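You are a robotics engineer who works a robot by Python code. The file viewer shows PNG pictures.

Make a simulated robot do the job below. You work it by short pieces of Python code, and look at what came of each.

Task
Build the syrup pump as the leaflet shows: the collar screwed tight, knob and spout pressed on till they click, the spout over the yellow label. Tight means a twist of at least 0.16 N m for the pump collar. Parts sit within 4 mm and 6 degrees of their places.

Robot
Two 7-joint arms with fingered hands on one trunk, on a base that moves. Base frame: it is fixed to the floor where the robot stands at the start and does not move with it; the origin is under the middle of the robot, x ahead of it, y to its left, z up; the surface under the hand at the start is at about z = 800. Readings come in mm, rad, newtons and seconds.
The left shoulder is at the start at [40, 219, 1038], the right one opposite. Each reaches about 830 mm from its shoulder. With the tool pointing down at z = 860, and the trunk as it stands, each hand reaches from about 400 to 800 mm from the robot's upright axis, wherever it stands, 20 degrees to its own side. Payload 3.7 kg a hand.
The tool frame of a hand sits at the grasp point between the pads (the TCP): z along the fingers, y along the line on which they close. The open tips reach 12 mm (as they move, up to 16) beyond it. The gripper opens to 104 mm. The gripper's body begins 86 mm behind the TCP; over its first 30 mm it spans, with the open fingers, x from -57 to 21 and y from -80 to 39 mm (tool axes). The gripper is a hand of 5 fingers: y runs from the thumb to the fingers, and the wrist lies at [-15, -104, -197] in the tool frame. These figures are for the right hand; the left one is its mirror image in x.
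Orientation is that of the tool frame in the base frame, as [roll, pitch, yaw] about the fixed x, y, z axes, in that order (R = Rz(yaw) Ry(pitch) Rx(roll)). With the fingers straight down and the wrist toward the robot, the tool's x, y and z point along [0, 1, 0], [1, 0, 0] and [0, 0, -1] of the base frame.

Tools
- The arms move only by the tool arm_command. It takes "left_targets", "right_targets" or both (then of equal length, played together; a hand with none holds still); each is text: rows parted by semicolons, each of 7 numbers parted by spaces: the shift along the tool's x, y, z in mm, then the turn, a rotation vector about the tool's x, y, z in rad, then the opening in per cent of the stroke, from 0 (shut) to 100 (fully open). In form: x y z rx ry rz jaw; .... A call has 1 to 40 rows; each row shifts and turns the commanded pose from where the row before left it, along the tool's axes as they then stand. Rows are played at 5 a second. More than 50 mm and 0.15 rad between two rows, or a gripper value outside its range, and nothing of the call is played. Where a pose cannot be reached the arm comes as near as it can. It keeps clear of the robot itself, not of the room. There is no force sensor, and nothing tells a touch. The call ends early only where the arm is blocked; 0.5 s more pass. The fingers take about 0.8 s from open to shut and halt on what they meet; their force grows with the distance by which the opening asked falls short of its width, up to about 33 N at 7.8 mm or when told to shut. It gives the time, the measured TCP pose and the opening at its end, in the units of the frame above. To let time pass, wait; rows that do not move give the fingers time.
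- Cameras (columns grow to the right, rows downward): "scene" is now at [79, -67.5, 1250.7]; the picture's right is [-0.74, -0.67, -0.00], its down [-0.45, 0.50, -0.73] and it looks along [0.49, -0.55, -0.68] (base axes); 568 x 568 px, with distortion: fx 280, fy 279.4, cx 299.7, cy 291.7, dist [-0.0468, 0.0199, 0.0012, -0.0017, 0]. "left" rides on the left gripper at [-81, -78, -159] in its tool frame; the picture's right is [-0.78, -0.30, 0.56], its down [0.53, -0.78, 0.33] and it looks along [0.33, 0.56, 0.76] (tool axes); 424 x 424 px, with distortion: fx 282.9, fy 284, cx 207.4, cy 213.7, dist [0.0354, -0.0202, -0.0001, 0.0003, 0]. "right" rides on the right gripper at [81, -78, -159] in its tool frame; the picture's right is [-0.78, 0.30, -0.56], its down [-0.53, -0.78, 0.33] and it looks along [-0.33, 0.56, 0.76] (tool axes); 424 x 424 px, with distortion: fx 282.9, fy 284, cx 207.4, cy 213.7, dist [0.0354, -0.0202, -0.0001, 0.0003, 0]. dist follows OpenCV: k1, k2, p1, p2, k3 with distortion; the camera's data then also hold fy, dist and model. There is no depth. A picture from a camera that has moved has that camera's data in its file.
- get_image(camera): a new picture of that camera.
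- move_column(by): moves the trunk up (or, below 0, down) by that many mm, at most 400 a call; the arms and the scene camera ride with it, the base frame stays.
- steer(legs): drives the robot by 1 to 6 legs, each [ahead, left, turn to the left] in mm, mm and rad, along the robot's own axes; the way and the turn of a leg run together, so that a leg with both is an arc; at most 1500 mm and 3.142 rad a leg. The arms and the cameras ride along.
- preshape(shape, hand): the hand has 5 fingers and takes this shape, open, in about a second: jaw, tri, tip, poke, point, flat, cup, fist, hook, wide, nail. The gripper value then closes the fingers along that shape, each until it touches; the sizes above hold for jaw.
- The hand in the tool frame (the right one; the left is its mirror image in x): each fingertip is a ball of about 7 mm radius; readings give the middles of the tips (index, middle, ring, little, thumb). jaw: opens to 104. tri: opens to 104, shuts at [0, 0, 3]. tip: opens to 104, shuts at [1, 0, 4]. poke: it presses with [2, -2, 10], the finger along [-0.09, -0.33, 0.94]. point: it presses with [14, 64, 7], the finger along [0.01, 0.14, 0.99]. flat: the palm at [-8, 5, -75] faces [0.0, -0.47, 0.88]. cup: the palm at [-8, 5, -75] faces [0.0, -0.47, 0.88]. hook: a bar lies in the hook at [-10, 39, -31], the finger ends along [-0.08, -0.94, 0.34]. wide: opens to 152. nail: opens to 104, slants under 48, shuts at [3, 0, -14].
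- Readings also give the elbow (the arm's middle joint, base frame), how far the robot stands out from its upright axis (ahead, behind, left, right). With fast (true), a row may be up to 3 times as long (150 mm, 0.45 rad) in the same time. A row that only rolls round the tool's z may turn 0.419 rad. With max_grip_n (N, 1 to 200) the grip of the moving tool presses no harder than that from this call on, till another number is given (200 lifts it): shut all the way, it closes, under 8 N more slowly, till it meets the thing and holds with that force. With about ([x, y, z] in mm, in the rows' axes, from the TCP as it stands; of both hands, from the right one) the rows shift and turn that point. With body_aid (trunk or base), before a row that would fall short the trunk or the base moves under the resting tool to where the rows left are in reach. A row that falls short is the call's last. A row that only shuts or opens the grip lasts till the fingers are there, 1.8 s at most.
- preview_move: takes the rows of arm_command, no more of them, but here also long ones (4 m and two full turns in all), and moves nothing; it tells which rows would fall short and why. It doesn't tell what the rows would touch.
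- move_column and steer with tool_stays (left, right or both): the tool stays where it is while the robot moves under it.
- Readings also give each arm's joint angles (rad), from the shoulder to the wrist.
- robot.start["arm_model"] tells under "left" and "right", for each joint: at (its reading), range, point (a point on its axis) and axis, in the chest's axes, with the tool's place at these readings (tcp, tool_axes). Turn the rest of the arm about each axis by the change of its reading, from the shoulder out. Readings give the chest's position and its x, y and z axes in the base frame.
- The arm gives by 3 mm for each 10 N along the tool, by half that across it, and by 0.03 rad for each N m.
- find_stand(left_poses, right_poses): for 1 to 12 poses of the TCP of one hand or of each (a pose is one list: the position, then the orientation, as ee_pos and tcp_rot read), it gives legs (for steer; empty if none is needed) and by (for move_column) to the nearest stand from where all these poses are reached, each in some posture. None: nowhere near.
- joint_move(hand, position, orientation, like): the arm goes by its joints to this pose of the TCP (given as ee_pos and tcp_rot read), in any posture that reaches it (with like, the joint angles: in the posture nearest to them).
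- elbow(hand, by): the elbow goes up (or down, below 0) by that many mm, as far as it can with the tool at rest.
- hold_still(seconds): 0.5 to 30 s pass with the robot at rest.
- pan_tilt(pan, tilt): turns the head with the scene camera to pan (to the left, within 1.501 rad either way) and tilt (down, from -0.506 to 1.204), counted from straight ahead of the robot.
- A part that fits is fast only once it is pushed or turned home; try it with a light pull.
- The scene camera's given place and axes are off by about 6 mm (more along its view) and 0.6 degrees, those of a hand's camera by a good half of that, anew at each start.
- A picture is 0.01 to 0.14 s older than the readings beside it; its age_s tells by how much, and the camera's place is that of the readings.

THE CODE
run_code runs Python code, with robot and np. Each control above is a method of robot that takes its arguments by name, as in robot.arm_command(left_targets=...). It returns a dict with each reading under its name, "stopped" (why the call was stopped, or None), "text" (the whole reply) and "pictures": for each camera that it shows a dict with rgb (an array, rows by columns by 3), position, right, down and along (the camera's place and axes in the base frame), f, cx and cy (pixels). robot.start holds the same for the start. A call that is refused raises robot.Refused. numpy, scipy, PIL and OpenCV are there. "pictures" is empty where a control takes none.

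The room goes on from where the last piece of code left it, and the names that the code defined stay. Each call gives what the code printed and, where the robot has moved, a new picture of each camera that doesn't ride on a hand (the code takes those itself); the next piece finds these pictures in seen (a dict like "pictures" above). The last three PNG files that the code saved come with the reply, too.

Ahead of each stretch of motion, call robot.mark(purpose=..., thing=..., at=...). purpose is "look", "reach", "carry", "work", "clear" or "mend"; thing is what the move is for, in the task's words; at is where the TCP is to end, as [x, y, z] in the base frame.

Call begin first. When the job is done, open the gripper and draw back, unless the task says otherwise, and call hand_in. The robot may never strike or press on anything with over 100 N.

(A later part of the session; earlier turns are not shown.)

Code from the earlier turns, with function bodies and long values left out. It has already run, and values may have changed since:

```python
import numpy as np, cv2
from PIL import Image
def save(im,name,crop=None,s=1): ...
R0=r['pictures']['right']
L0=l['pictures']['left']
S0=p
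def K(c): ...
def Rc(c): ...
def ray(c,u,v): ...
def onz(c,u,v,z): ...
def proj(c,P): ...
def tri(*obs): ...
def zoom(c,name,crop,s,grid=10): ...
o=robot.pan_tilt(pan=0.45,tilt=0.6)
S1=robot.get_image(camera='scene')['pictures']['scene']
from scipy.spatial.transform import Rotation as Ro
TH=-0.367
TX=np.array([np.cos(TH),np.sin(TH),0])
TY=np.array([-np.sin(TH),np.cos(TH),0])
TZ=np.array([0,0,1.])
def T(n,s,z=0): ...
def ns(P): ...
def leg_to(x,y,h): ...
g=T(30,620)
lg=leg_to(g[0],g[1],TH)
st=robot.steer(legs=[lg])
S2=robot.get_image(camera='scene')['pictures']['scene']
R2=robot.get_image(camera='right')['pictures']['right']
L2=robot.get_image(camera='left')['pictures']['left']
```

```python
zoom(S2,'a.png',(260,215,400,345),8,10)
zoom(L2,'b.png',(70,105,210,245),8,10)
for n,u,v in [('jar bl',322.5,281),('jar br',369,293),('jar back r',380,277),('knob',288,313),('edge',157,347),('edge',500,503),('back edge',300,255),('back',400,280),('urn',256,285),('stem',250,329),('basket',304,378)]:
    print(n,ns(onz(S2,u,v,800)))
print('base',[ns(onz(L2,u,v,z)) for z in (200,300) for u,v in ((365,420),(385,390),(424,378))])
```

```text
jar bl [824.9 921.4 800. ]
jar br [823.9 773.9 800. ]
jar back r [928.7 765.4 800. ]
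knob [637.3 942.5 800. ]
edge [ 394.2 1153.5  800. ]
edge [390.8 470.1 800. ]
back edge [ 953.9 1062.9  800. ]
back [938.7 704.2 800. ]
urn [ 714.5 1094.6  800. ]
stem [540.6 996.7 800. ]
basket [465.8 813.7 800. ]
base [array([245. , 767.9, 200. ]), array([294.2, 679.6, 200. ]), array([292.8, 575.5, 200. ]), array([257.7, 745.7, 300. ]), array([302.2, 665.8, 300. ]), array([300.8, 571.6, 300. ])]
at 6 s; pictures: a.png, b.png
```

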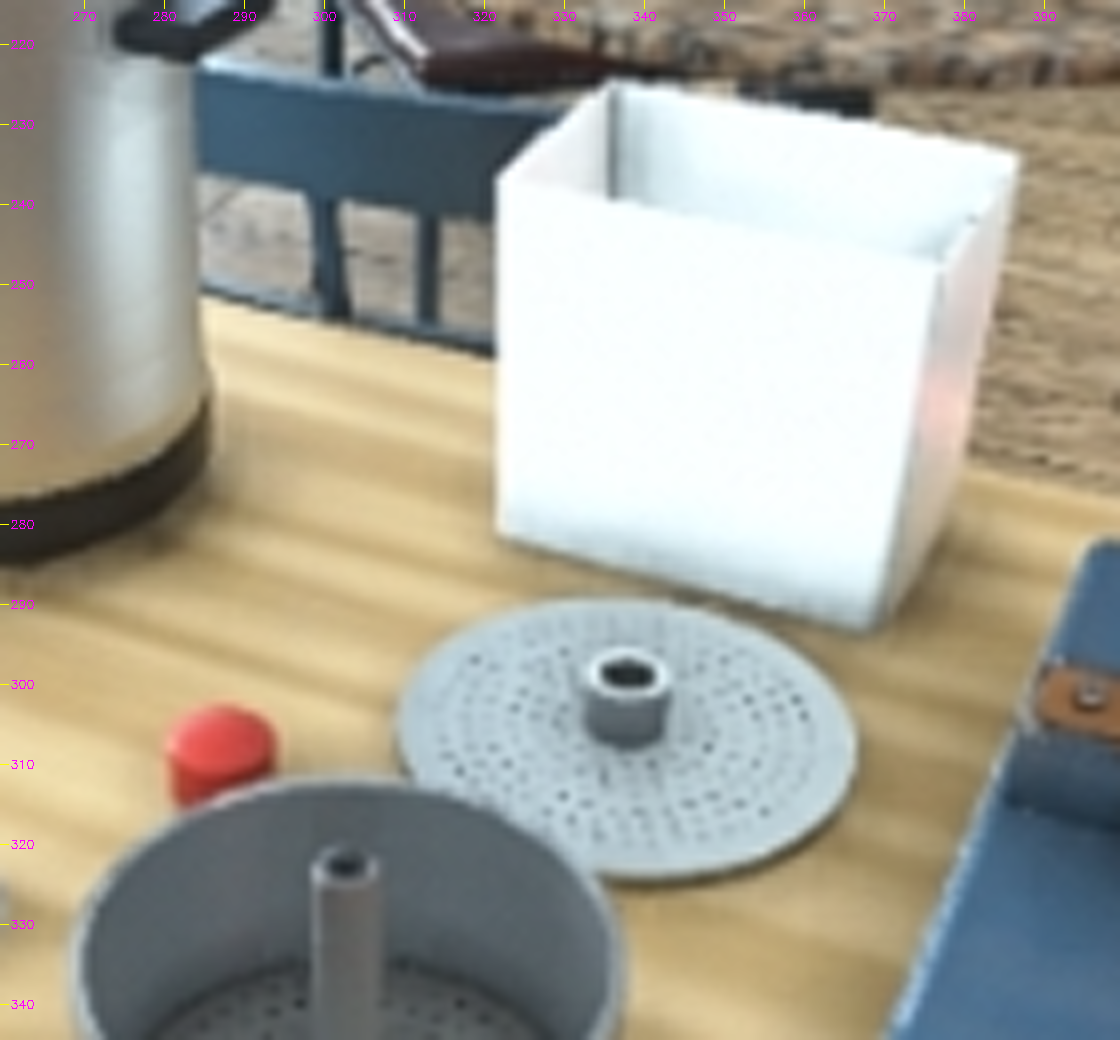

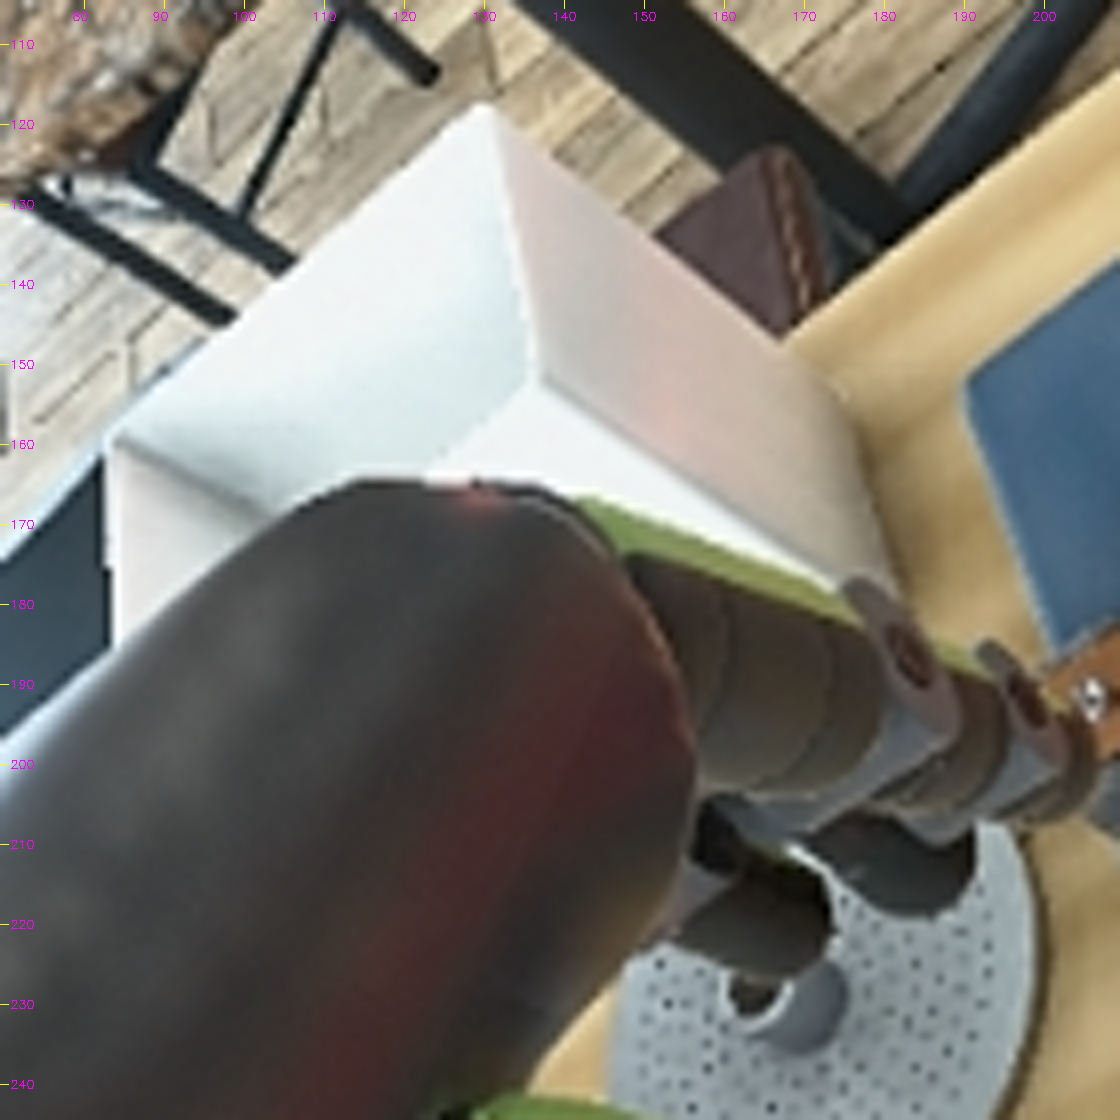

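```python
def vert(c,u,v,P):
    o,d=ray(c,u,v);P=np.array(P,float);t=((P[:2]-o[:2])@d[:2])/(d[:2]@d[:2]);return o+t*d
sb=onz(S2,250,329,802);print('stem',ns(sb),ns(vert(S2,240.5,258,sb)))
jb=onz(S2,321.7,281.3,800);print('jar',ns(jb),ns(vert(S2,321.5,236.5,jb)))
jb=onz(S2,369,293.3,800);print('jar',ns(jb),ns(vert(S2,377,247.3,jb)))
print([ns(onz(S2,u,v,940)) for u,v in [(321.5,236.5),(377,247.3),(386.8,233.8),(336,224.5)]])
print([ns(onz(L2,u,v,940)) for u,v in [(136.5,151.5),(130,117),(82.5,159)]])
print('knob',[ns(onz(S2,u,v,822)) for u,v in [(280.3,308),(294,308),(287.2,307.5)]])
print('basket',[ns(onz(S2,u,v,870)) for u,v in [(268.5,336),(337.5,336),(303,311.5),(303,359)]])
print('leg',ns(onz(S2,213,468,0)),ns(onz(S2,160,352,765)))
print('urn',[ns(onz(S2,u,v,800)) for u,v in [(256,285),(285,272),(275,281),(240,283)]])
print('lid',ns(onz(R0,216,263,810)),ns(onz(R0,245,230,810)),tri((S0,329,202),(R0,262,251)))
def Rd(psi,tilt=0):
    # fingers down, tool y at angle psi (rad) from table normal
    a=TH+psi;y=np.array([np.cos(a),np.sin(a),0]);x=np.array([-np.sin(a),np.cos(a),0])
    return np.column_stack([x,y,[0,0,-1]])@Ro.from_rotvec([tilt,0,0]).as_matrix()
def pose(h,s=None):
    s=s or st;return np.array(s[h+'_ee_pos'],float),Ro.from_euler('xyz',s[h+'_tcp_rot']).as_matrix()
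def rpy(R): return [float(a) for a in Ro.from_matrix(R).as_euler('xyz')]
AM=robot.start['arm_model']
def fk(h,q):
    m=AM[h];Rm=np.eye(3);t=np.zeros(3);pts=[]
    for i in range(7):
        a=np.array(m['axis'][i]);a=a/np.linalg.norm(a);p0=np.array(m['point'][i]);pts.append(Rm@p0+t)
        Ri=Ro.from_rotvec(a*(q[i]-m['at'][i])).as_matrix();t=t+Rm@(p0-Ri@p0);Rm=Rm@Ri
    return Rm@np.array(m['tcp'])+t,Rm@np.array(m['tool_axes']).T,pts
from scipy.optimize import least_squares
def ik(h,P,R,q0,chest=None):
    if chest is None: C=np.array(st['chest position']);A=np.array(st['chest axes']).T
    else: C=np.array(chest[:3]);A=Ro.from_euler('z',chest[3]).as_matrix()
    Pl=A.T@(np.array(P)-C);Rl=A.T@R;rg=np.array(AM[h]['range']);q0=np.clip(q0,rg[:,0]+.02,rg[:,1]-.02)
    def f(q):
        p_,R_,_=fk(h,q);return np.r_[p_-Pl,200*Ro.from_matrix(R_.T@Rl).as_rotvec(),1.0*(q-q0)]
    s=least_squares(f,q0,bounds=(rg[:,0]+.01,rg[:,1]-.01));pts=fk(h,s.x)[2]
    return s.x.round(2),round(float(np.linalg.norm(s.fun[:6])),1),ns(A@pts[3]+C),ns(A@pts[5]+C)
print(ik('left',T(630,942,815),Rd(.6),st['left_joint angles']))
def mkrows(P0,R0_,j0,wps,step=40,rstep=0.13,ease=True):
    # wps: (P,R,jaw[,step]) ; straight legs, slowed at start and end
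    rows=[];P=P0.copy();R=R0_.copy();j=j0
    for k,w in enumerate(wps):
        P1=np.array(w[0],float);R1=w[1] if w[1] is not None else R;j1=w[2] if w[2] is not None else j
        sp=w[3] if len(w)>3 else step
        rv=Ro.from_matrix(R.T@R1).as_rotvec();n=max(1,int(np.ceil(max(np.linalg.norm(P1-P)/sp,np.linalg.norm(rv)/rstep)-1e-6)))
        wt=[1.]*n
        if ease and n>1:
            if k==0: wt=[.5]+wt
            if k==len(wps)-1: wt=wt+[.45]
        fr=np.cumsum(wt)/np.sum(wt);Pa,Ra,ja=P.copy(),R.copy(),j
        for f in fr:
            Pn=Pa+(P1-Pa)*f;Rn=Ra@Ro.from_rotvec(rv*f).as_matrix();j=ja+(j1-ja)*f
            rows.append(np.r_[R.T@(Pn-P),Ro.from_matrix(R.T@Rn).as_rotvec(),j]);P,R=Pn,Rn
    return rows
def txt(rows): return '; '.join(' '.join('%.4f'%x for x in r_) for r_ in rows)
JAW={'left':100.,'right':100.}
def plan(h,wps,**k):
    P,R=pose(h);return mkrows(P,R,JAW[h],wps,**k)
def prev(h,wps,**k):
    rows=plan(h,wps,**k);o=robot.preview_move(**{h+'_targets':txt(rows)});print(len(rows),o['text'])
def show(h):
    P,R=pose(h);y=R[:,1]
    print(h,'ns',ns(P),'psi %.1f'%np.degrees(np.arctan2(y@TY,y@TX)),'z',np.round([R[:,2]@TX,R[:,2]@TY],3),'w',st[h+'_grip_width'],'q',st[h+'_joint angles'],'elb',ns(st[h+'_elbow']),'chest',st['chest position'][2],'stop',st['stopped'])
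def go(h,wps,kw={},**k):
    global st
    rows=plan(h,wps,**k);assert len(rows)<=40,len(rows)
    st=robot.arm_command(**{h+'_targets':txt(rows)},**kw);JAW[h]=float(rows[-1][6]);show(h)
    print('  err',(ns(pose(h)[0])-ns(wps[-1][0])).round(1),'t',st['time_s'])
def pic(c): return robot.get_image(camera=c)['pictures'][c]
prev('left',[(T(630,942,960),Rd(.6),60),(T(630,942,815),None,60)])
```

```text
stem [538.9 995.2 802. ] [539.  995.  997.1]
jar [822.2 923.  800. ] [819.7 929.3 949. ]
jar [822.4 773.5 800. ] [822.6 772.5 947.5]
[array([839.4, 937. , 940. ]), array([839. , 775.2, 940. ]), array([945.5, 770.8, 940. ]), array([948.9, 932.5, 940. ])]
[array([824.3, 768.9, 940. ]), array([933.5, 764.8, 940. ]), array([941.8, 927.9, 940. ])]
knob [array([622.8, 956.6, 822. ]), array([638.3, 924.9, 822. ]), array([632.5, 941.6, 822. ])]
basket [array([478. , 899.8, 870. ]), array([539.5, 774.2, 870. ]), array([580.8, 871.7, 870. ]), array([453.5, 810.5, 870. ])]
leg [ 452.1 1222.9    0. ] [ 405.4 1170.6  765. ]
urn [array([ 714.5, 1094.6,  800. ]), array([ 822.2, 1052.9,  800. ]), array([ 759.8, 1054.2,  800. ]), array([ 702.4, 1145.3,  800. ])]
lid [ 727.6 -468.7  810. ] [ 860.3 -471.9  810. ] (array([ 591.2, -787.4,  843.6]), [5.6, 5.6])
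(array([ 1.55,  0.83, -1.62,  1.51,  0.93, -1.34,  1.37]), 0.0, array([ 294.3, 1061.6, 1032.3]), array([ 535.3,  895.5, 1012.2]))
16 every row is in reach
left fingertips at the last pose, as now bent (base frame): [[984.0, 661.0, 812.0], [981.0, 678.0, 811.0], [978.0, 695.0, 815.0], [972.0, 709.0, 834.0], [869.0, 640.0, 812.0]]
at 6 s; pictures: scene
```

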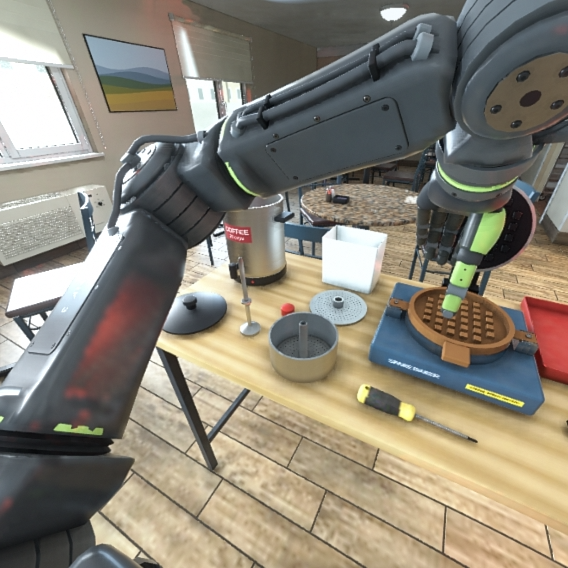

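```python
robot.mark(purpose="reach",thing="knob",at=list(map(float,T(631,941,813))))
st=robot.preshape(shape='tri',hand='left');print(st['left_fingertips'],st['left_grip_width'])
go('left',[(T(600,860,1010),Rd(.65),75),(T(629,938,905),Rd(.85),62)])
print(st['left_fingertips'])
L3=pic('left');S3=pic('scene')
zoom(L3,'a.png',(0,0,424,424),2.5,50);zoom(S3,'b.png',(180,130,420,400),4,20)
```

```text
[[-8.1, 57.5, 3.1], [9.4, 58.6, 3.5], [25.2, -7.6, -51.3], [36.4, -8.5, -56.1], [0.7, -59.1, 2.1]] 102.4
left ns [629.5 940.5 905.5] psi 48.5 z [-0.003  0.003] w 64.0 q [1.81, 0.738, -1.735, 1.429, 1.098, -1.56, 1.518] elb [ 306.5 1038.7 1093.6] chest 1036.9 stop None
  err [0.5 2.5 0.5] t 10.5
[[-7.9, 38.9, 3.8], [9.3, 39.4, 4.3], [24.5, -7.7, -55.4], [37.2, -8.0, -61.9], [-0.2, -40.3, 3.5]]
at 10 s; pictures: scene, a.png, b.png
```

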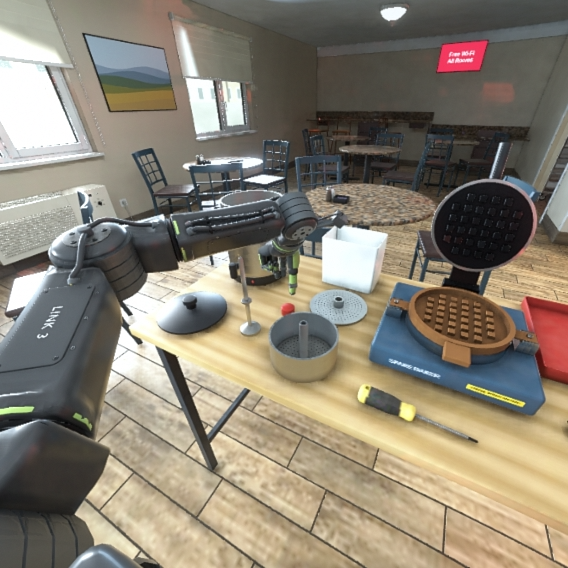

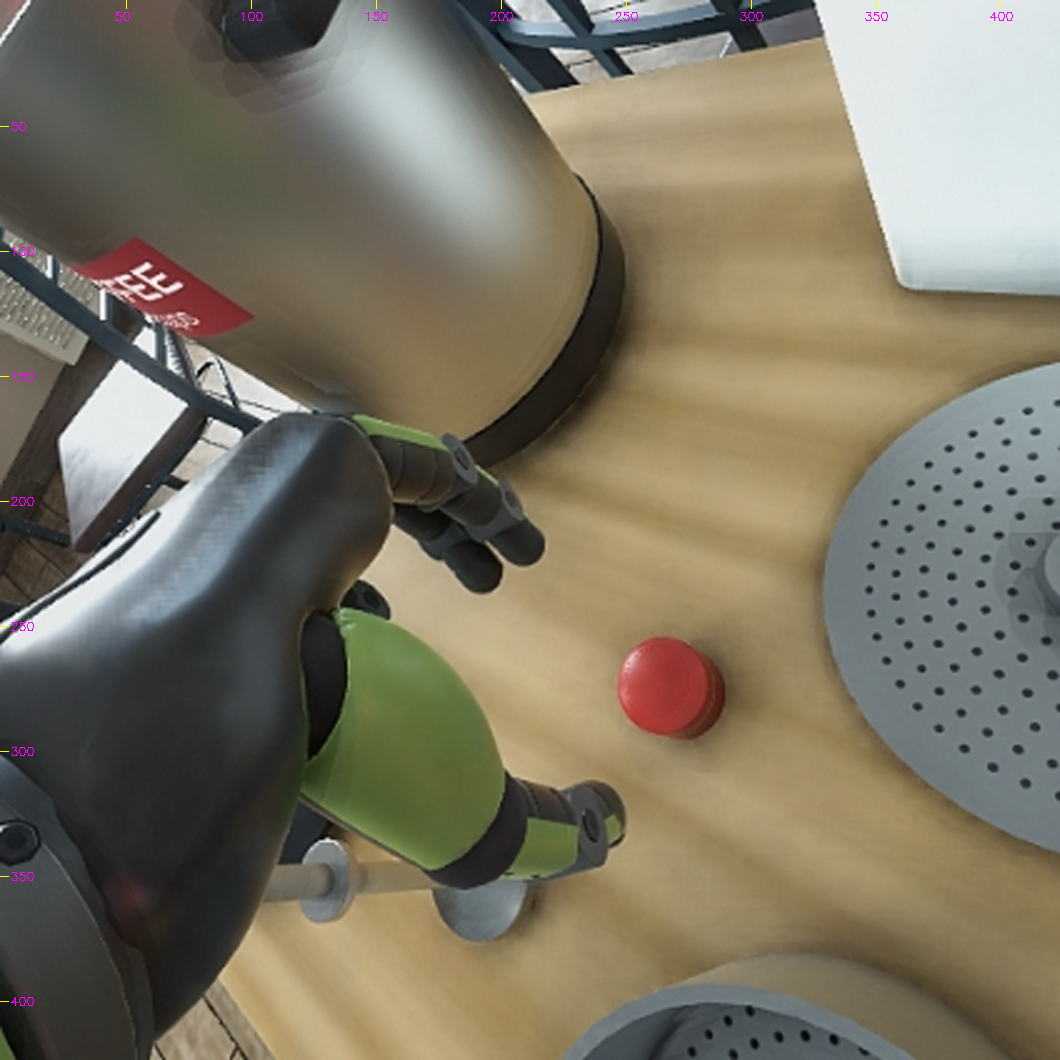

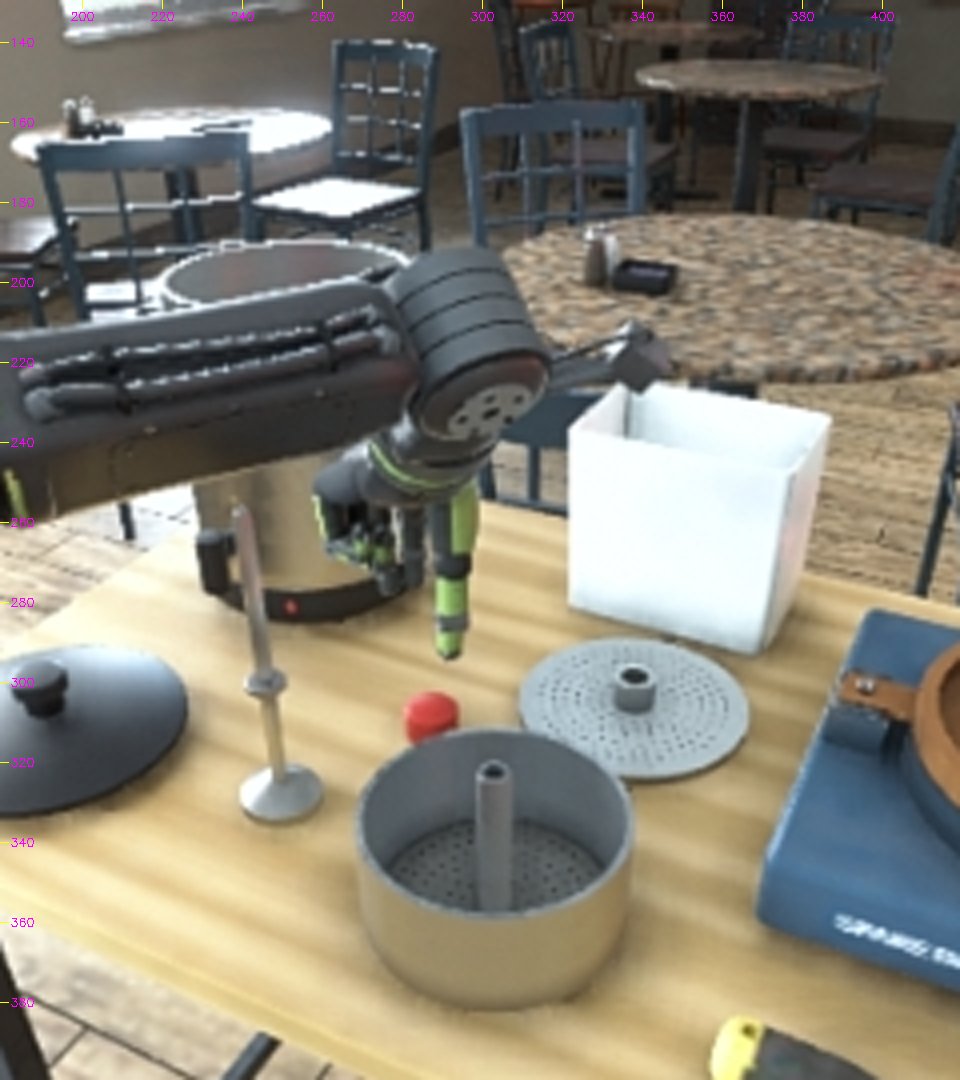

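```python
def circ(C,r_,n=48,R=None):
    a=np.linspace(0,2*np.pi,n+1);q=np.c_[np.cos(a),np.sin(a),0*a]*r_
    if R is not None:q=q@R.T
    return np.array(C,float)+q
def ball(c,C,r_):
    d=np.array(C)-c['position'];d/=np.linalg.norm(d);a=np.cross(d,[0,0,1.]);a/=np.linalg.norm(a);b=np.cross(d,a)
    return circ(C,r_,32,np.column_stack([a,b,d]))
def tips(h,s=None):
    s=s or st;P,R=pose(h,s);return [P+R@np.array(t) for t in s[h+'_fingertips']]
def over(c,name,crop,s,curves,grid=10,gamma=1):
    im=c['rgb']
    if gamma!=1: im=(255*(im/255.)**gamma).astype(np.uint8)
    im=zoom(im,name,crop,s,grid)
    cols=[(0,255,0),(255,0,0),(0,255,255),(255,255,0),(255,0,255)]
    for i,cv in enumerate(curves):
        uv=(proj(c,cv)-np.array(crop[:2])+.5)*s-.5
        cv2.polylines(im,[np.round(uv*16).astype(np.int32)],False,cols[i%5],1,cv2.LINE_AA,4)
    Image.fromarray(im).save(name)
st3=st
print(tri((L3,264.5,274),(S3,287.2,307)),ns(tri((L3,264.5,274),(S3,287.2,307))[0]))
k=onz(L3,264.5,274,822);print(ns(k))
over(L3,'a.png',(160,180,310,350),7,[ball(L3,t,7) for t in tips('left')]+[circ(k,17),circ(k-[0,0,22],17)])
over(S3,'b.png',(255,255,315,325),14,[ball(S3,t,7) for t in tips('left')]+[circ(k,17),circ(k-[0,0,22],17)])
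```

```text
(array([935.8, 651.6, 815.9]), [2.0, 2.0]) [639.7 944.  815.9]
[639.9 939.  822. ]
at 10 s; pictures: a.png, b.png
```

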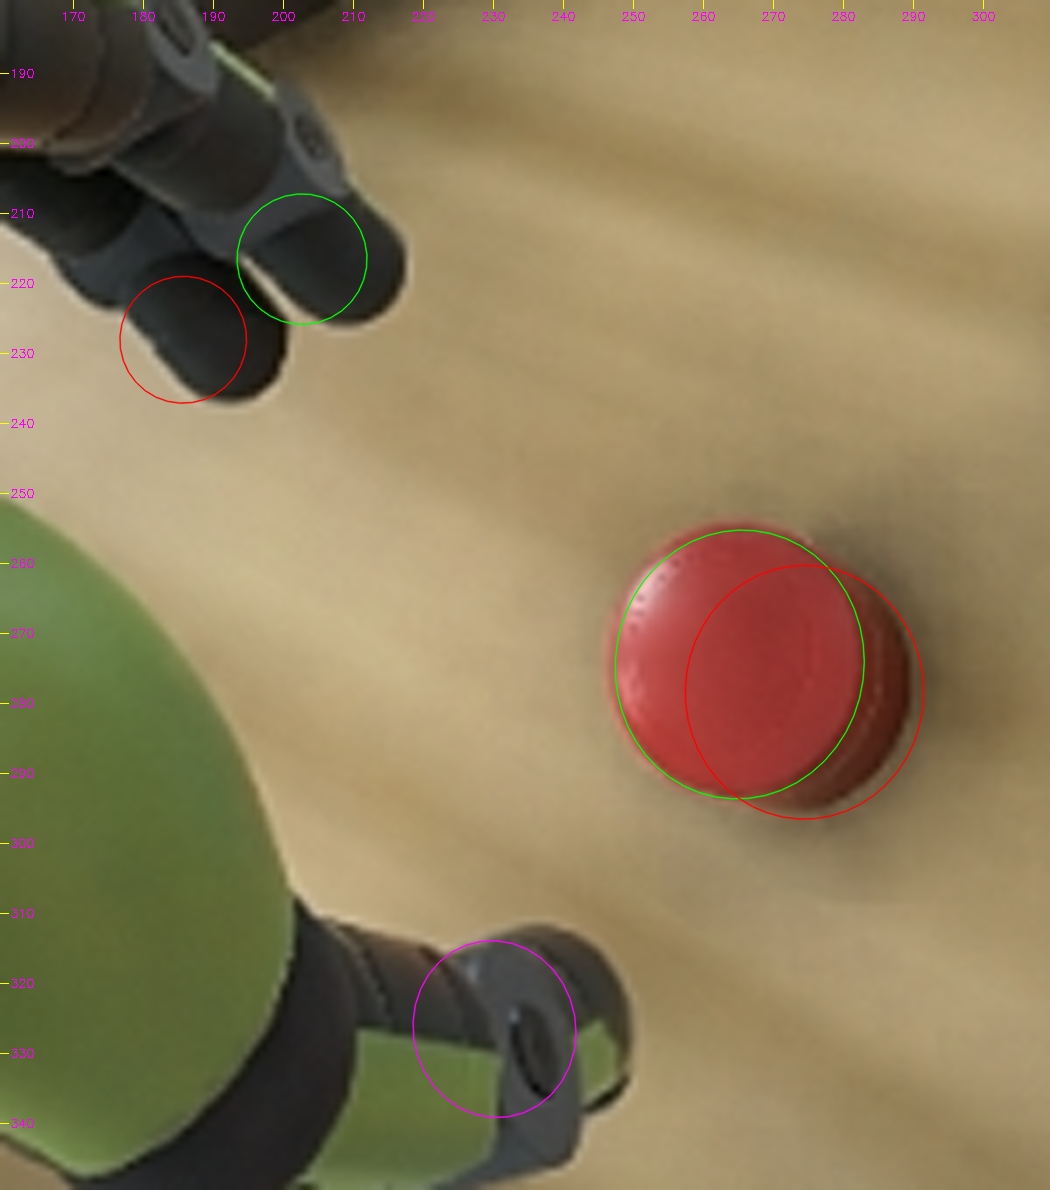

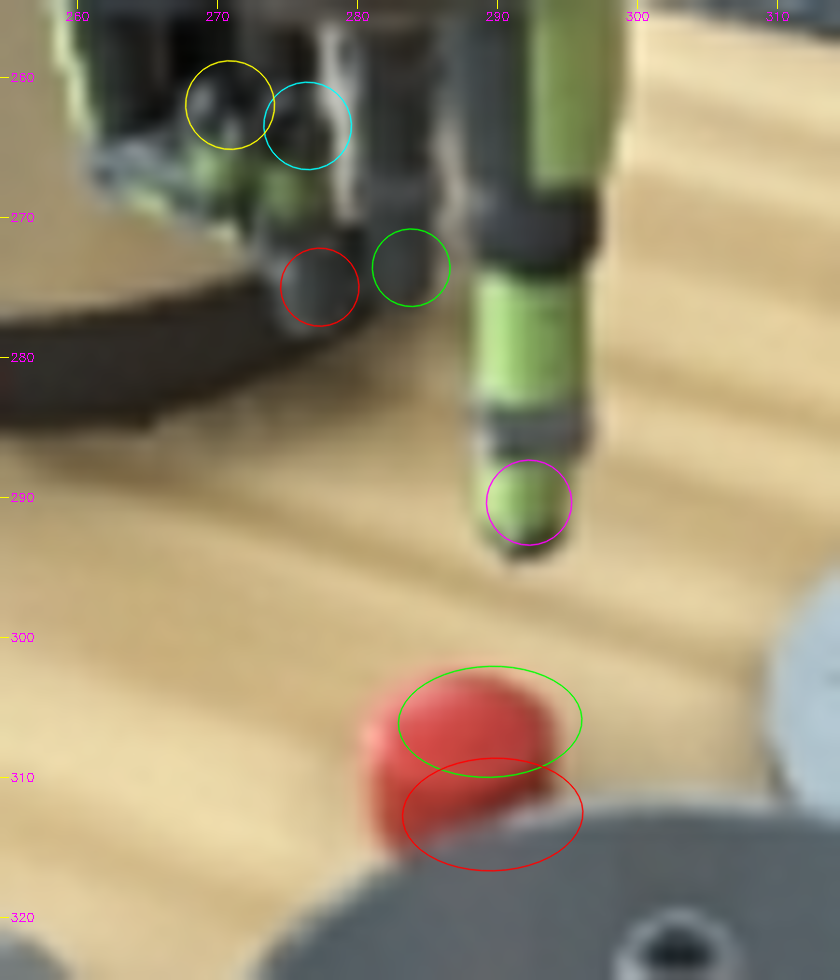

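```python
for c in (S0,S1,S2,S3): c['cam']='scene'
for c in (L0,L2,L3): c['cam']='left'
for c in (R0,R2): c['cam']='right'
CAL={k:np.zeros(6) for k in('scene','left','right')}
def cor(c,x=None):
    x=CAL[c['cam']] if x is None else x
    M=Rc(c).T;u,s_,vt=np.linalg.svd(M);M=u@vt
    M2=M@Ro.from_rotvec(x[3:]/1000).as_matrix();d=dict(c)
    d.update(position=np.array(c['position'])+M@x[:3],right=M2[:,0],down=M2[:,1],along=M2[:,2]);return d
def pic(n):
    c=robot.get_image(camera=n)['pictures'][n];c['cam']=n;c['st']=st;return c
KN=[] # known points: (cam,u,v,P,sigma)
FT={} # name -> list of (cam,u,v,sigma)
ZC={} # name -> z
t3=tips('left',st3)
KN+=[(L3,208.8,217.2,t3[0],.8),(L3,192.1,228.6,t3[1],.8),(L3,238,324.8,t3[4],1.2),(S3,291.8,290.8,t3[4],.6),(S3,277,275.3,t3[1],.7)]
FT['knob']=[(L3,264.7,274,.6),(S3,287.2,307.3,.6)]
FT['jarbl']=[(L3,359.5,114,1.),(S3,321.7,281.3,.6)];ZC['jarbl']=800
FT['jar1']=[(S2,377,247.3,.6),(L2,136.5,151.5,.6)]
FT['jar2']=[(S2,386.8,233.8,.6),(L2,130,117,.6)]
FT['jar3']=[(S2,336,224.5,.6),(L2,82.5,159,.6)]
FT['ball']=[(S0,259,268.5,.5),(R0,97.3,183,.5)]
FT['cyl']=[(S0,289,202,.5),(R0,164,188.5,.5)]
FT['pl']=[(S0,311.5,264,.5),(R0,78.5,249,.5)]
FT['h1']=[(S0,332.5,212,.6),(R0,189,258.5,.6)]
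FT['h2']=[(S0,383.5,242.5,.6),(R0,119,359,.6)]
FT['h3']=[(S0,420,226.5,.6),(R0,186,415,.6)]
FT['lfr']=[(S0,323.5,237,.6),(R0,197.5,256,.6)]
FT['lfl']=[(S0,180,277,.6),(R0,73,94,.6)]
FT['rack']=[(S0,343.5,306,.6),(R0,35,315,.6)]
def BA(verbose=True):
    names=list(FT);cams=['scene','left','right']
    x0=np.r_[np.concatenate([CAL[k] for k in cams]),np.concatenate([tri(*[(cor(c),u,v) for c,u,v,s_ in FT[n]])[0] for n in names])]
    sg=np.array([3.5,3.5,5,6,6,6]+[2,2,3,3.5,3.5,3.5]*2)
    def f(x,rep=False):
        cal={k:x[6*i:6*i+6] for i,k in enumerate(cams)};out=[x[:18]/sg];cache={}
        def cc(c):
            if id(c) not in cache: cache[id(c)]=cor(c,cal[c['cam']])
            return cache[id(c)]
        for c,u,v,P,s_ in KN:
            e=proj(cc(c),P)[0]-[u,v];out.append(e/s_)
            if rep: print('kn',c['cam'],e.round(1))
        for i,n in enumerate(names):
            P=x[18+3*i:21+3*i];es=[]
            for c,u,v,s_ in FT[n]:
                e=proj(cc(c),P)[0]-[u,v];out.append(e/s_);es.append(e.round(1).tolist())
            if n in ZC: out.append([(P[2]-ZC[n])/2.])
            if rep: print(n,ns(P),es)
        return np.concatenate(out)
    s=least_squares(f,x0,loss='soft_l1',f_scale=2)
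    for i,k in enumerate(cams): CAL[k]=s.x[6*i:6*i+6];print(k,CAL[k].round(1))
    if verbose:f(s.x,True)
    return {n:s.x[18+3*i:21+3*i] for i,n in enumerate(names)}
PT=BA()
k=PT['knob']
over(cor(L3),'a.png',(160,180,310,350),7,[ball(L3,t,7) for t in tips('left')]+[circ(k,17.5),circ([k[0],k[1],800],16)])
zoom(R0,'b.png',(190,160,290,250),10)
zoom(R0,'c.png',(135,330,215,410),10)
```

```text
scene [ 3.   0.6 -4.7  1.6 -2.5 11.5]
left [-4.8 -0.4 -2.1 -0.2  0.9  0.8]
right [-0.1 -4.1  2.1  1.5  0.1 -1.3]
kn left [-0.  -0.2]
kn left [-0.3 -0.2]
kn left [-0.5  0.8]
kn scene [-0.1 -0.1]
kn scene [-0.2  0.3]
knob [638.2 944.8 817.8] [[0.0, 0.0], [-0.1, -0.1]]
jarbl [819.1 920.6 800.5] [[0.0, -0.2], [-0.1, 0.3]]
jar1 [817.7 767.7 949. ] [[0.0, 0.1], [-0.1, -0.0]]
jar2 [927.5 764.3 947.1] [[-0.1, -0.2], [0.2, 0.0]]
jar3 [932.6 923.3 948.7] [[-0.1, -0.3], [0.2, 0.1]]
ball [ 621.9 -190.7  834.2] [[-0.1, -0.0], [-0.0, 0.0]]
cyl [ 617.  -277.1  988. ] [[0.4, 0.2], [0.0, -0.3]]
pl [ 503.7 -270.3  898.1] [[-0.1, -0.0], [-0.0, 0.1]]
h1 [ 602.  -382.1  946.4] [[0.4, 0.1], [0.0, -0.3]]
h2 [ 443.3 -403.8  945.2] [[0.7, 0.1], [-0.0, -0.3]]
h3 [ 457.3 -516.1  945.4] [[-0.1, 0.0], [0.0, 0.1]]
lfr [ 704.  -423.2  811.6] [[-0.3, -0.1], [-0.0, 0.2]]
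lfl [719.4 -10.2 807.3] [[-0.3, -0.2], [-0.1, 0.3]]
rack [ 423.6 -304.6  827.7] [[-0.2, -0.1], [0.0, 0.2]]
at 10 s; pictures: a.png, b.png, c.png
```

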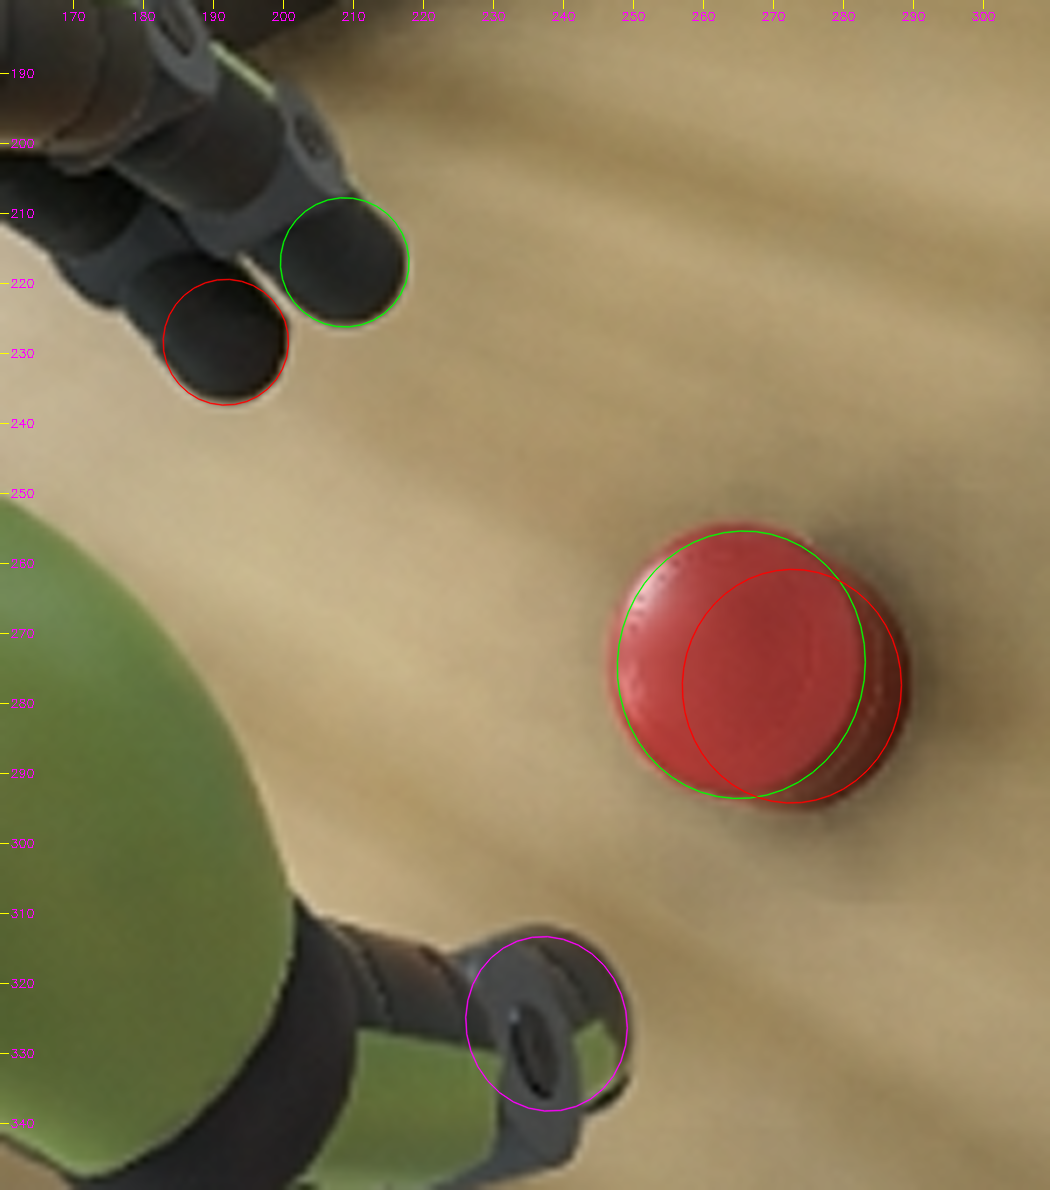

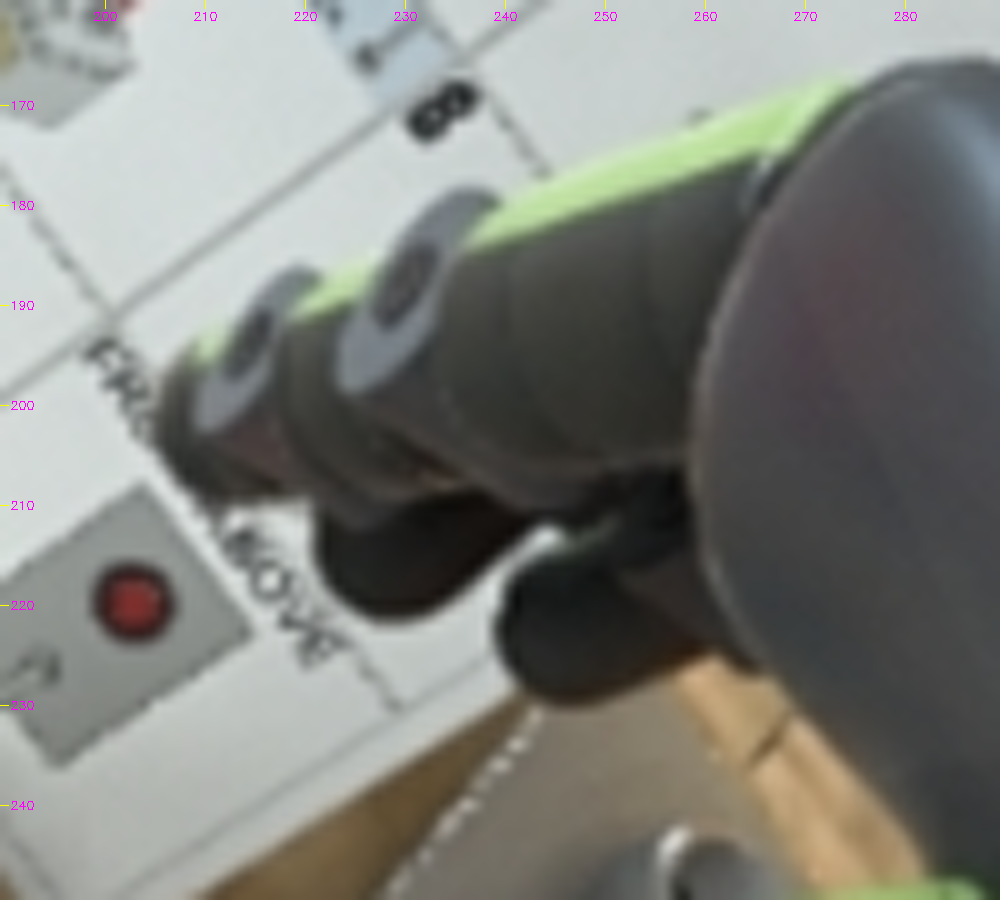

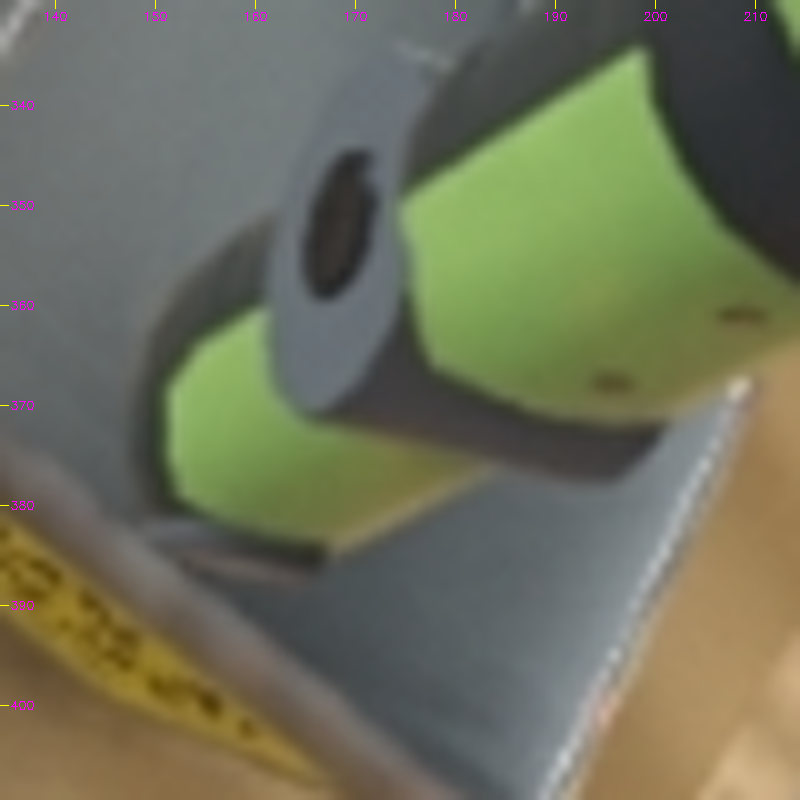

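```python
t0=tips('right',robot.start)
KN+=[(R0,213.8,201.3,t0[0],1.),(R0,228.8,213.4,t0[1],.8),(R0,247.3,221.9,t0[2],.8)]
go('left',[(T(638,944.6,850),Rd(.85),56,30),(T(638,944.6,815.5),None,54,18)])
L4=pic('left');st4=st
print(st['left_fingertips'])
over(cor(L4),'a.png',(150,170,320,360),6,[ball(cor(L4),t,7) for t in tips('left')]+[circ(k,17.5),circ([k[0],k[1],800],16)])
```

```text
left ns [637.6 942.9 814.7] psi 48.8 z [ 0.003 -0.003] w 56.2 q [1.649, 0.731, -1.778, 1.405, 1.004, -1.412, 1.607] elb [ 314.5 1036.1 1053.6] chest 1037.4 stop None
  err [-0.4 -1.7 -0.8] t 12.1
[[-8.0, 35.5, 4.1], [9.3, 35.1, 3.6], [24.7, -6.9, -55.4], [37.2, -8.0, -61.9], [0.7, -36.5, 2.7]]
at 12 s; pictures: scene, a.png
```

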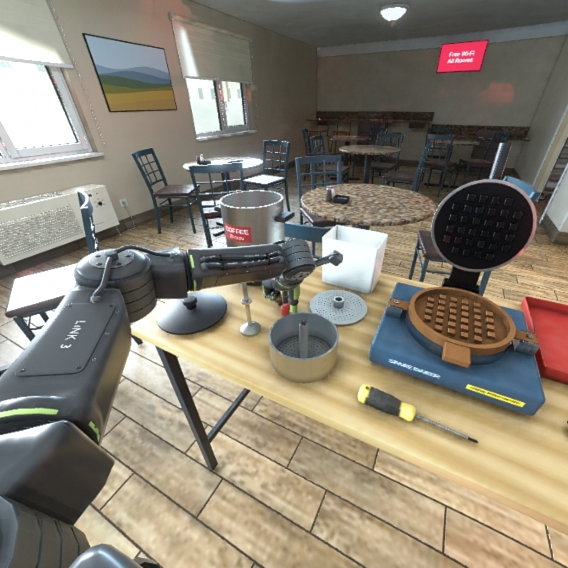

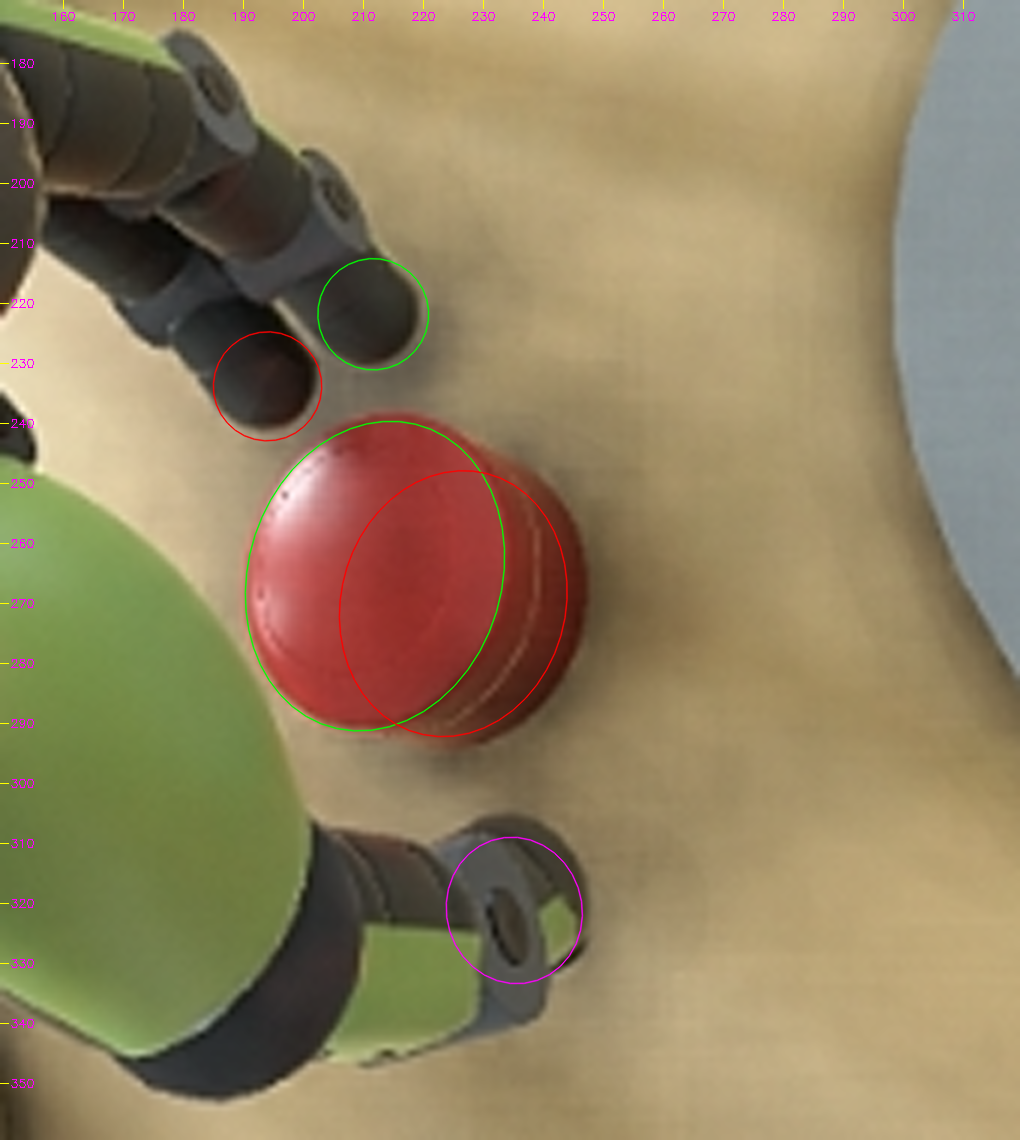

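```python
def grip(h,j,N=None):
    global st
    kw={} if N is None else {'max_grip_n':N}
    st=robot.arm_command(**{h+'_targets':'0 0 0 0 0 0 %g'%j},**kw);JAW[h]=float(j);show(h);print(st[h+'_fingertips'])
grip('left',0,16)
L5=pic('left')
robot.mark(purpose="carry",thing="knob",at=list(map(float,T(400,1020,1070))))
go('left',[(T(638,940,1060),Rd(.8),0,45),(T(400,1020,1070),Rd(.35),0,48)])
L6=pic('left');S4=pic('scene')
over(cor(L5),'a.png',(150,170,320,360),5,[])
over(cor(L6),'b.png',(150,170,320,360),5,[ball(cor(L6),t,7) for t in tips('left')])
```

```text
left ns [637.6 942.8 814.8] psi 48.7 z [ 0.003 -0.003] w 28.8 q [1.649, 0.731, -1.778, 1.405, 1.004, -1.412, 1.607] elb [ 314.5 1036.1 1053.6] chest 1037.4 stop None
[[-8.7, 21.4, 4.3], [9.8, 19.8, 3.5], [24.8, -6.0, -59.9], [36.7, -7.2, -66.3], [-0.9, -22.6, 3.1]]
left ns [ 400.4 1020.3 1069.7] psi 20.0 z [-0.     0.002] w 0.0 q [2.222, 1.401, -1.431, 2.007, 1.477, -1.841, 0.853] elb [ 123.8 1147.5 1083.6] chest 1038.0 stop None
  err [ 0.4  0.3 -0.3] t 18.2
at 18 s; pictures: scene, a.png, b.png
```

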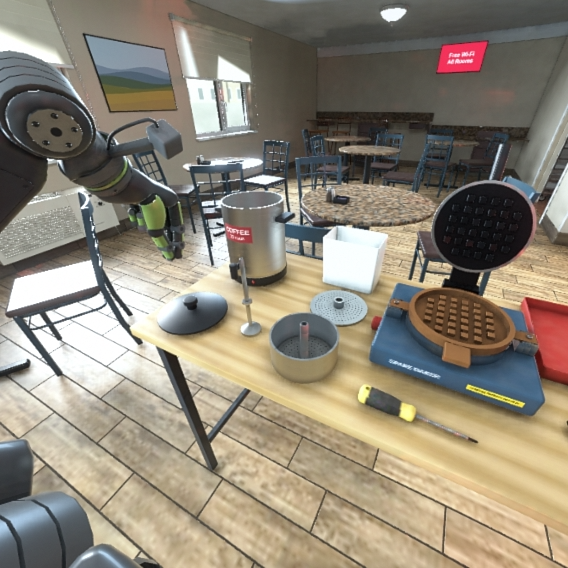

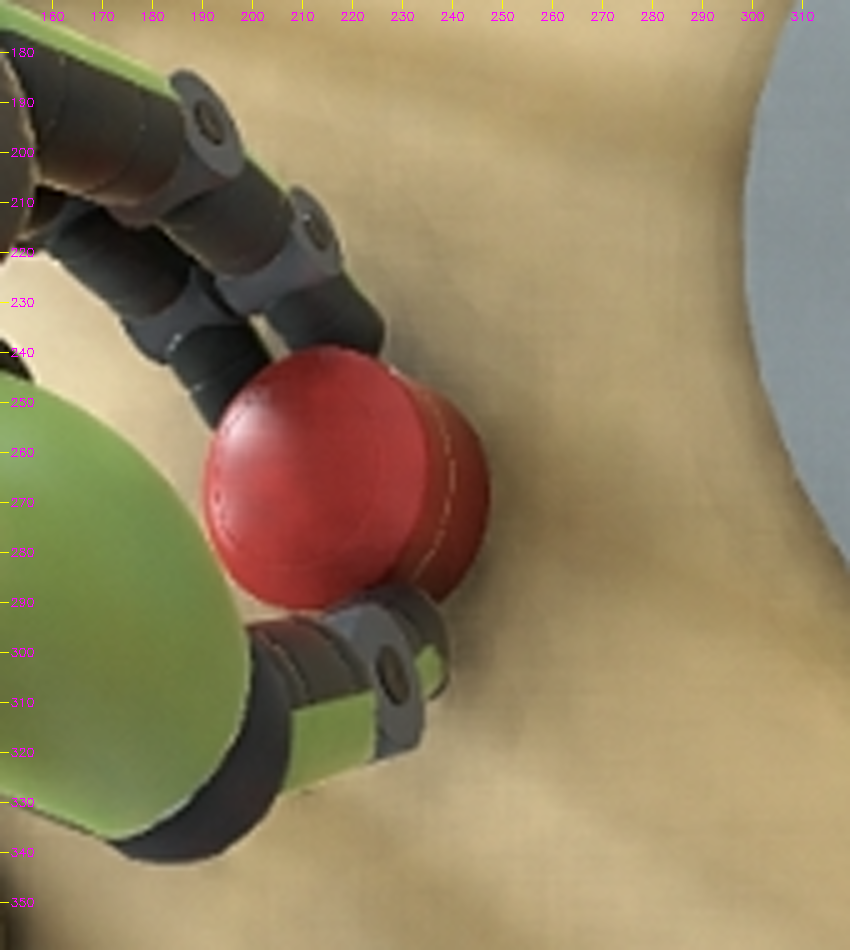

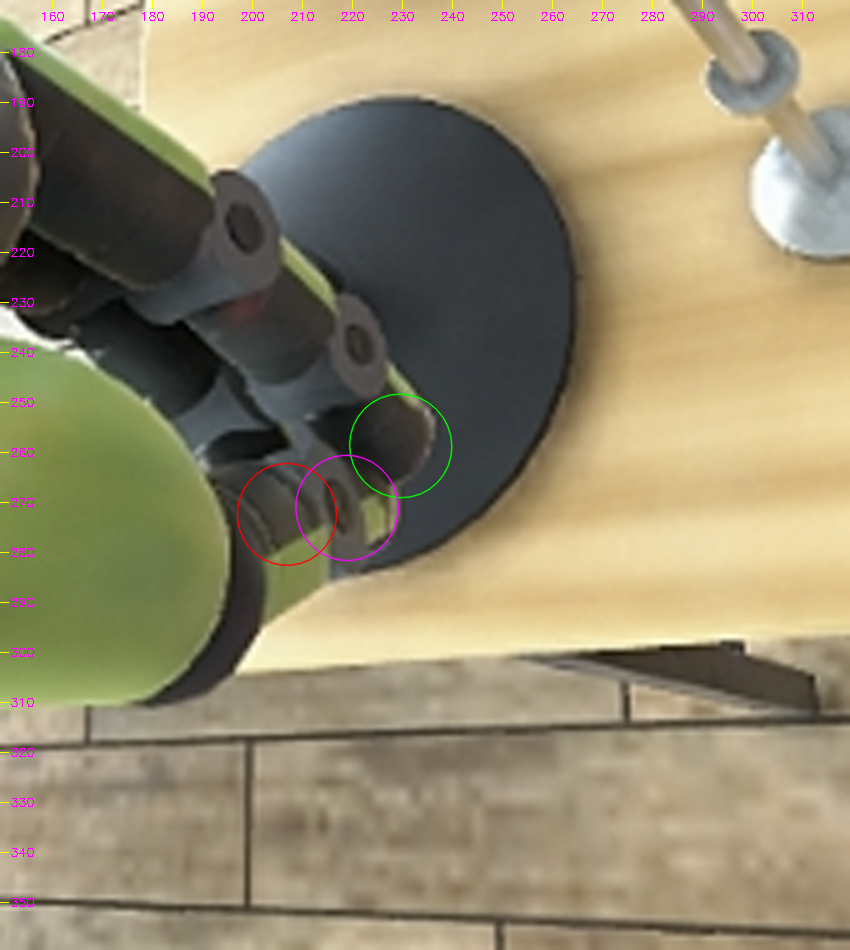

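```python
zoom(S4,'a.png',(220,240,420,400),6)
zoom(S4,'b.png',(355,300,400,345),20,5)
zoom(L6,'c.png',(0,0,424,424),2.5,50)
print(ns(onz(cor(S4),376,323,817)))
```

```text
[677.3 719.9 817. ]
at 18 s; pictures: a.png, b.png, c.png
```

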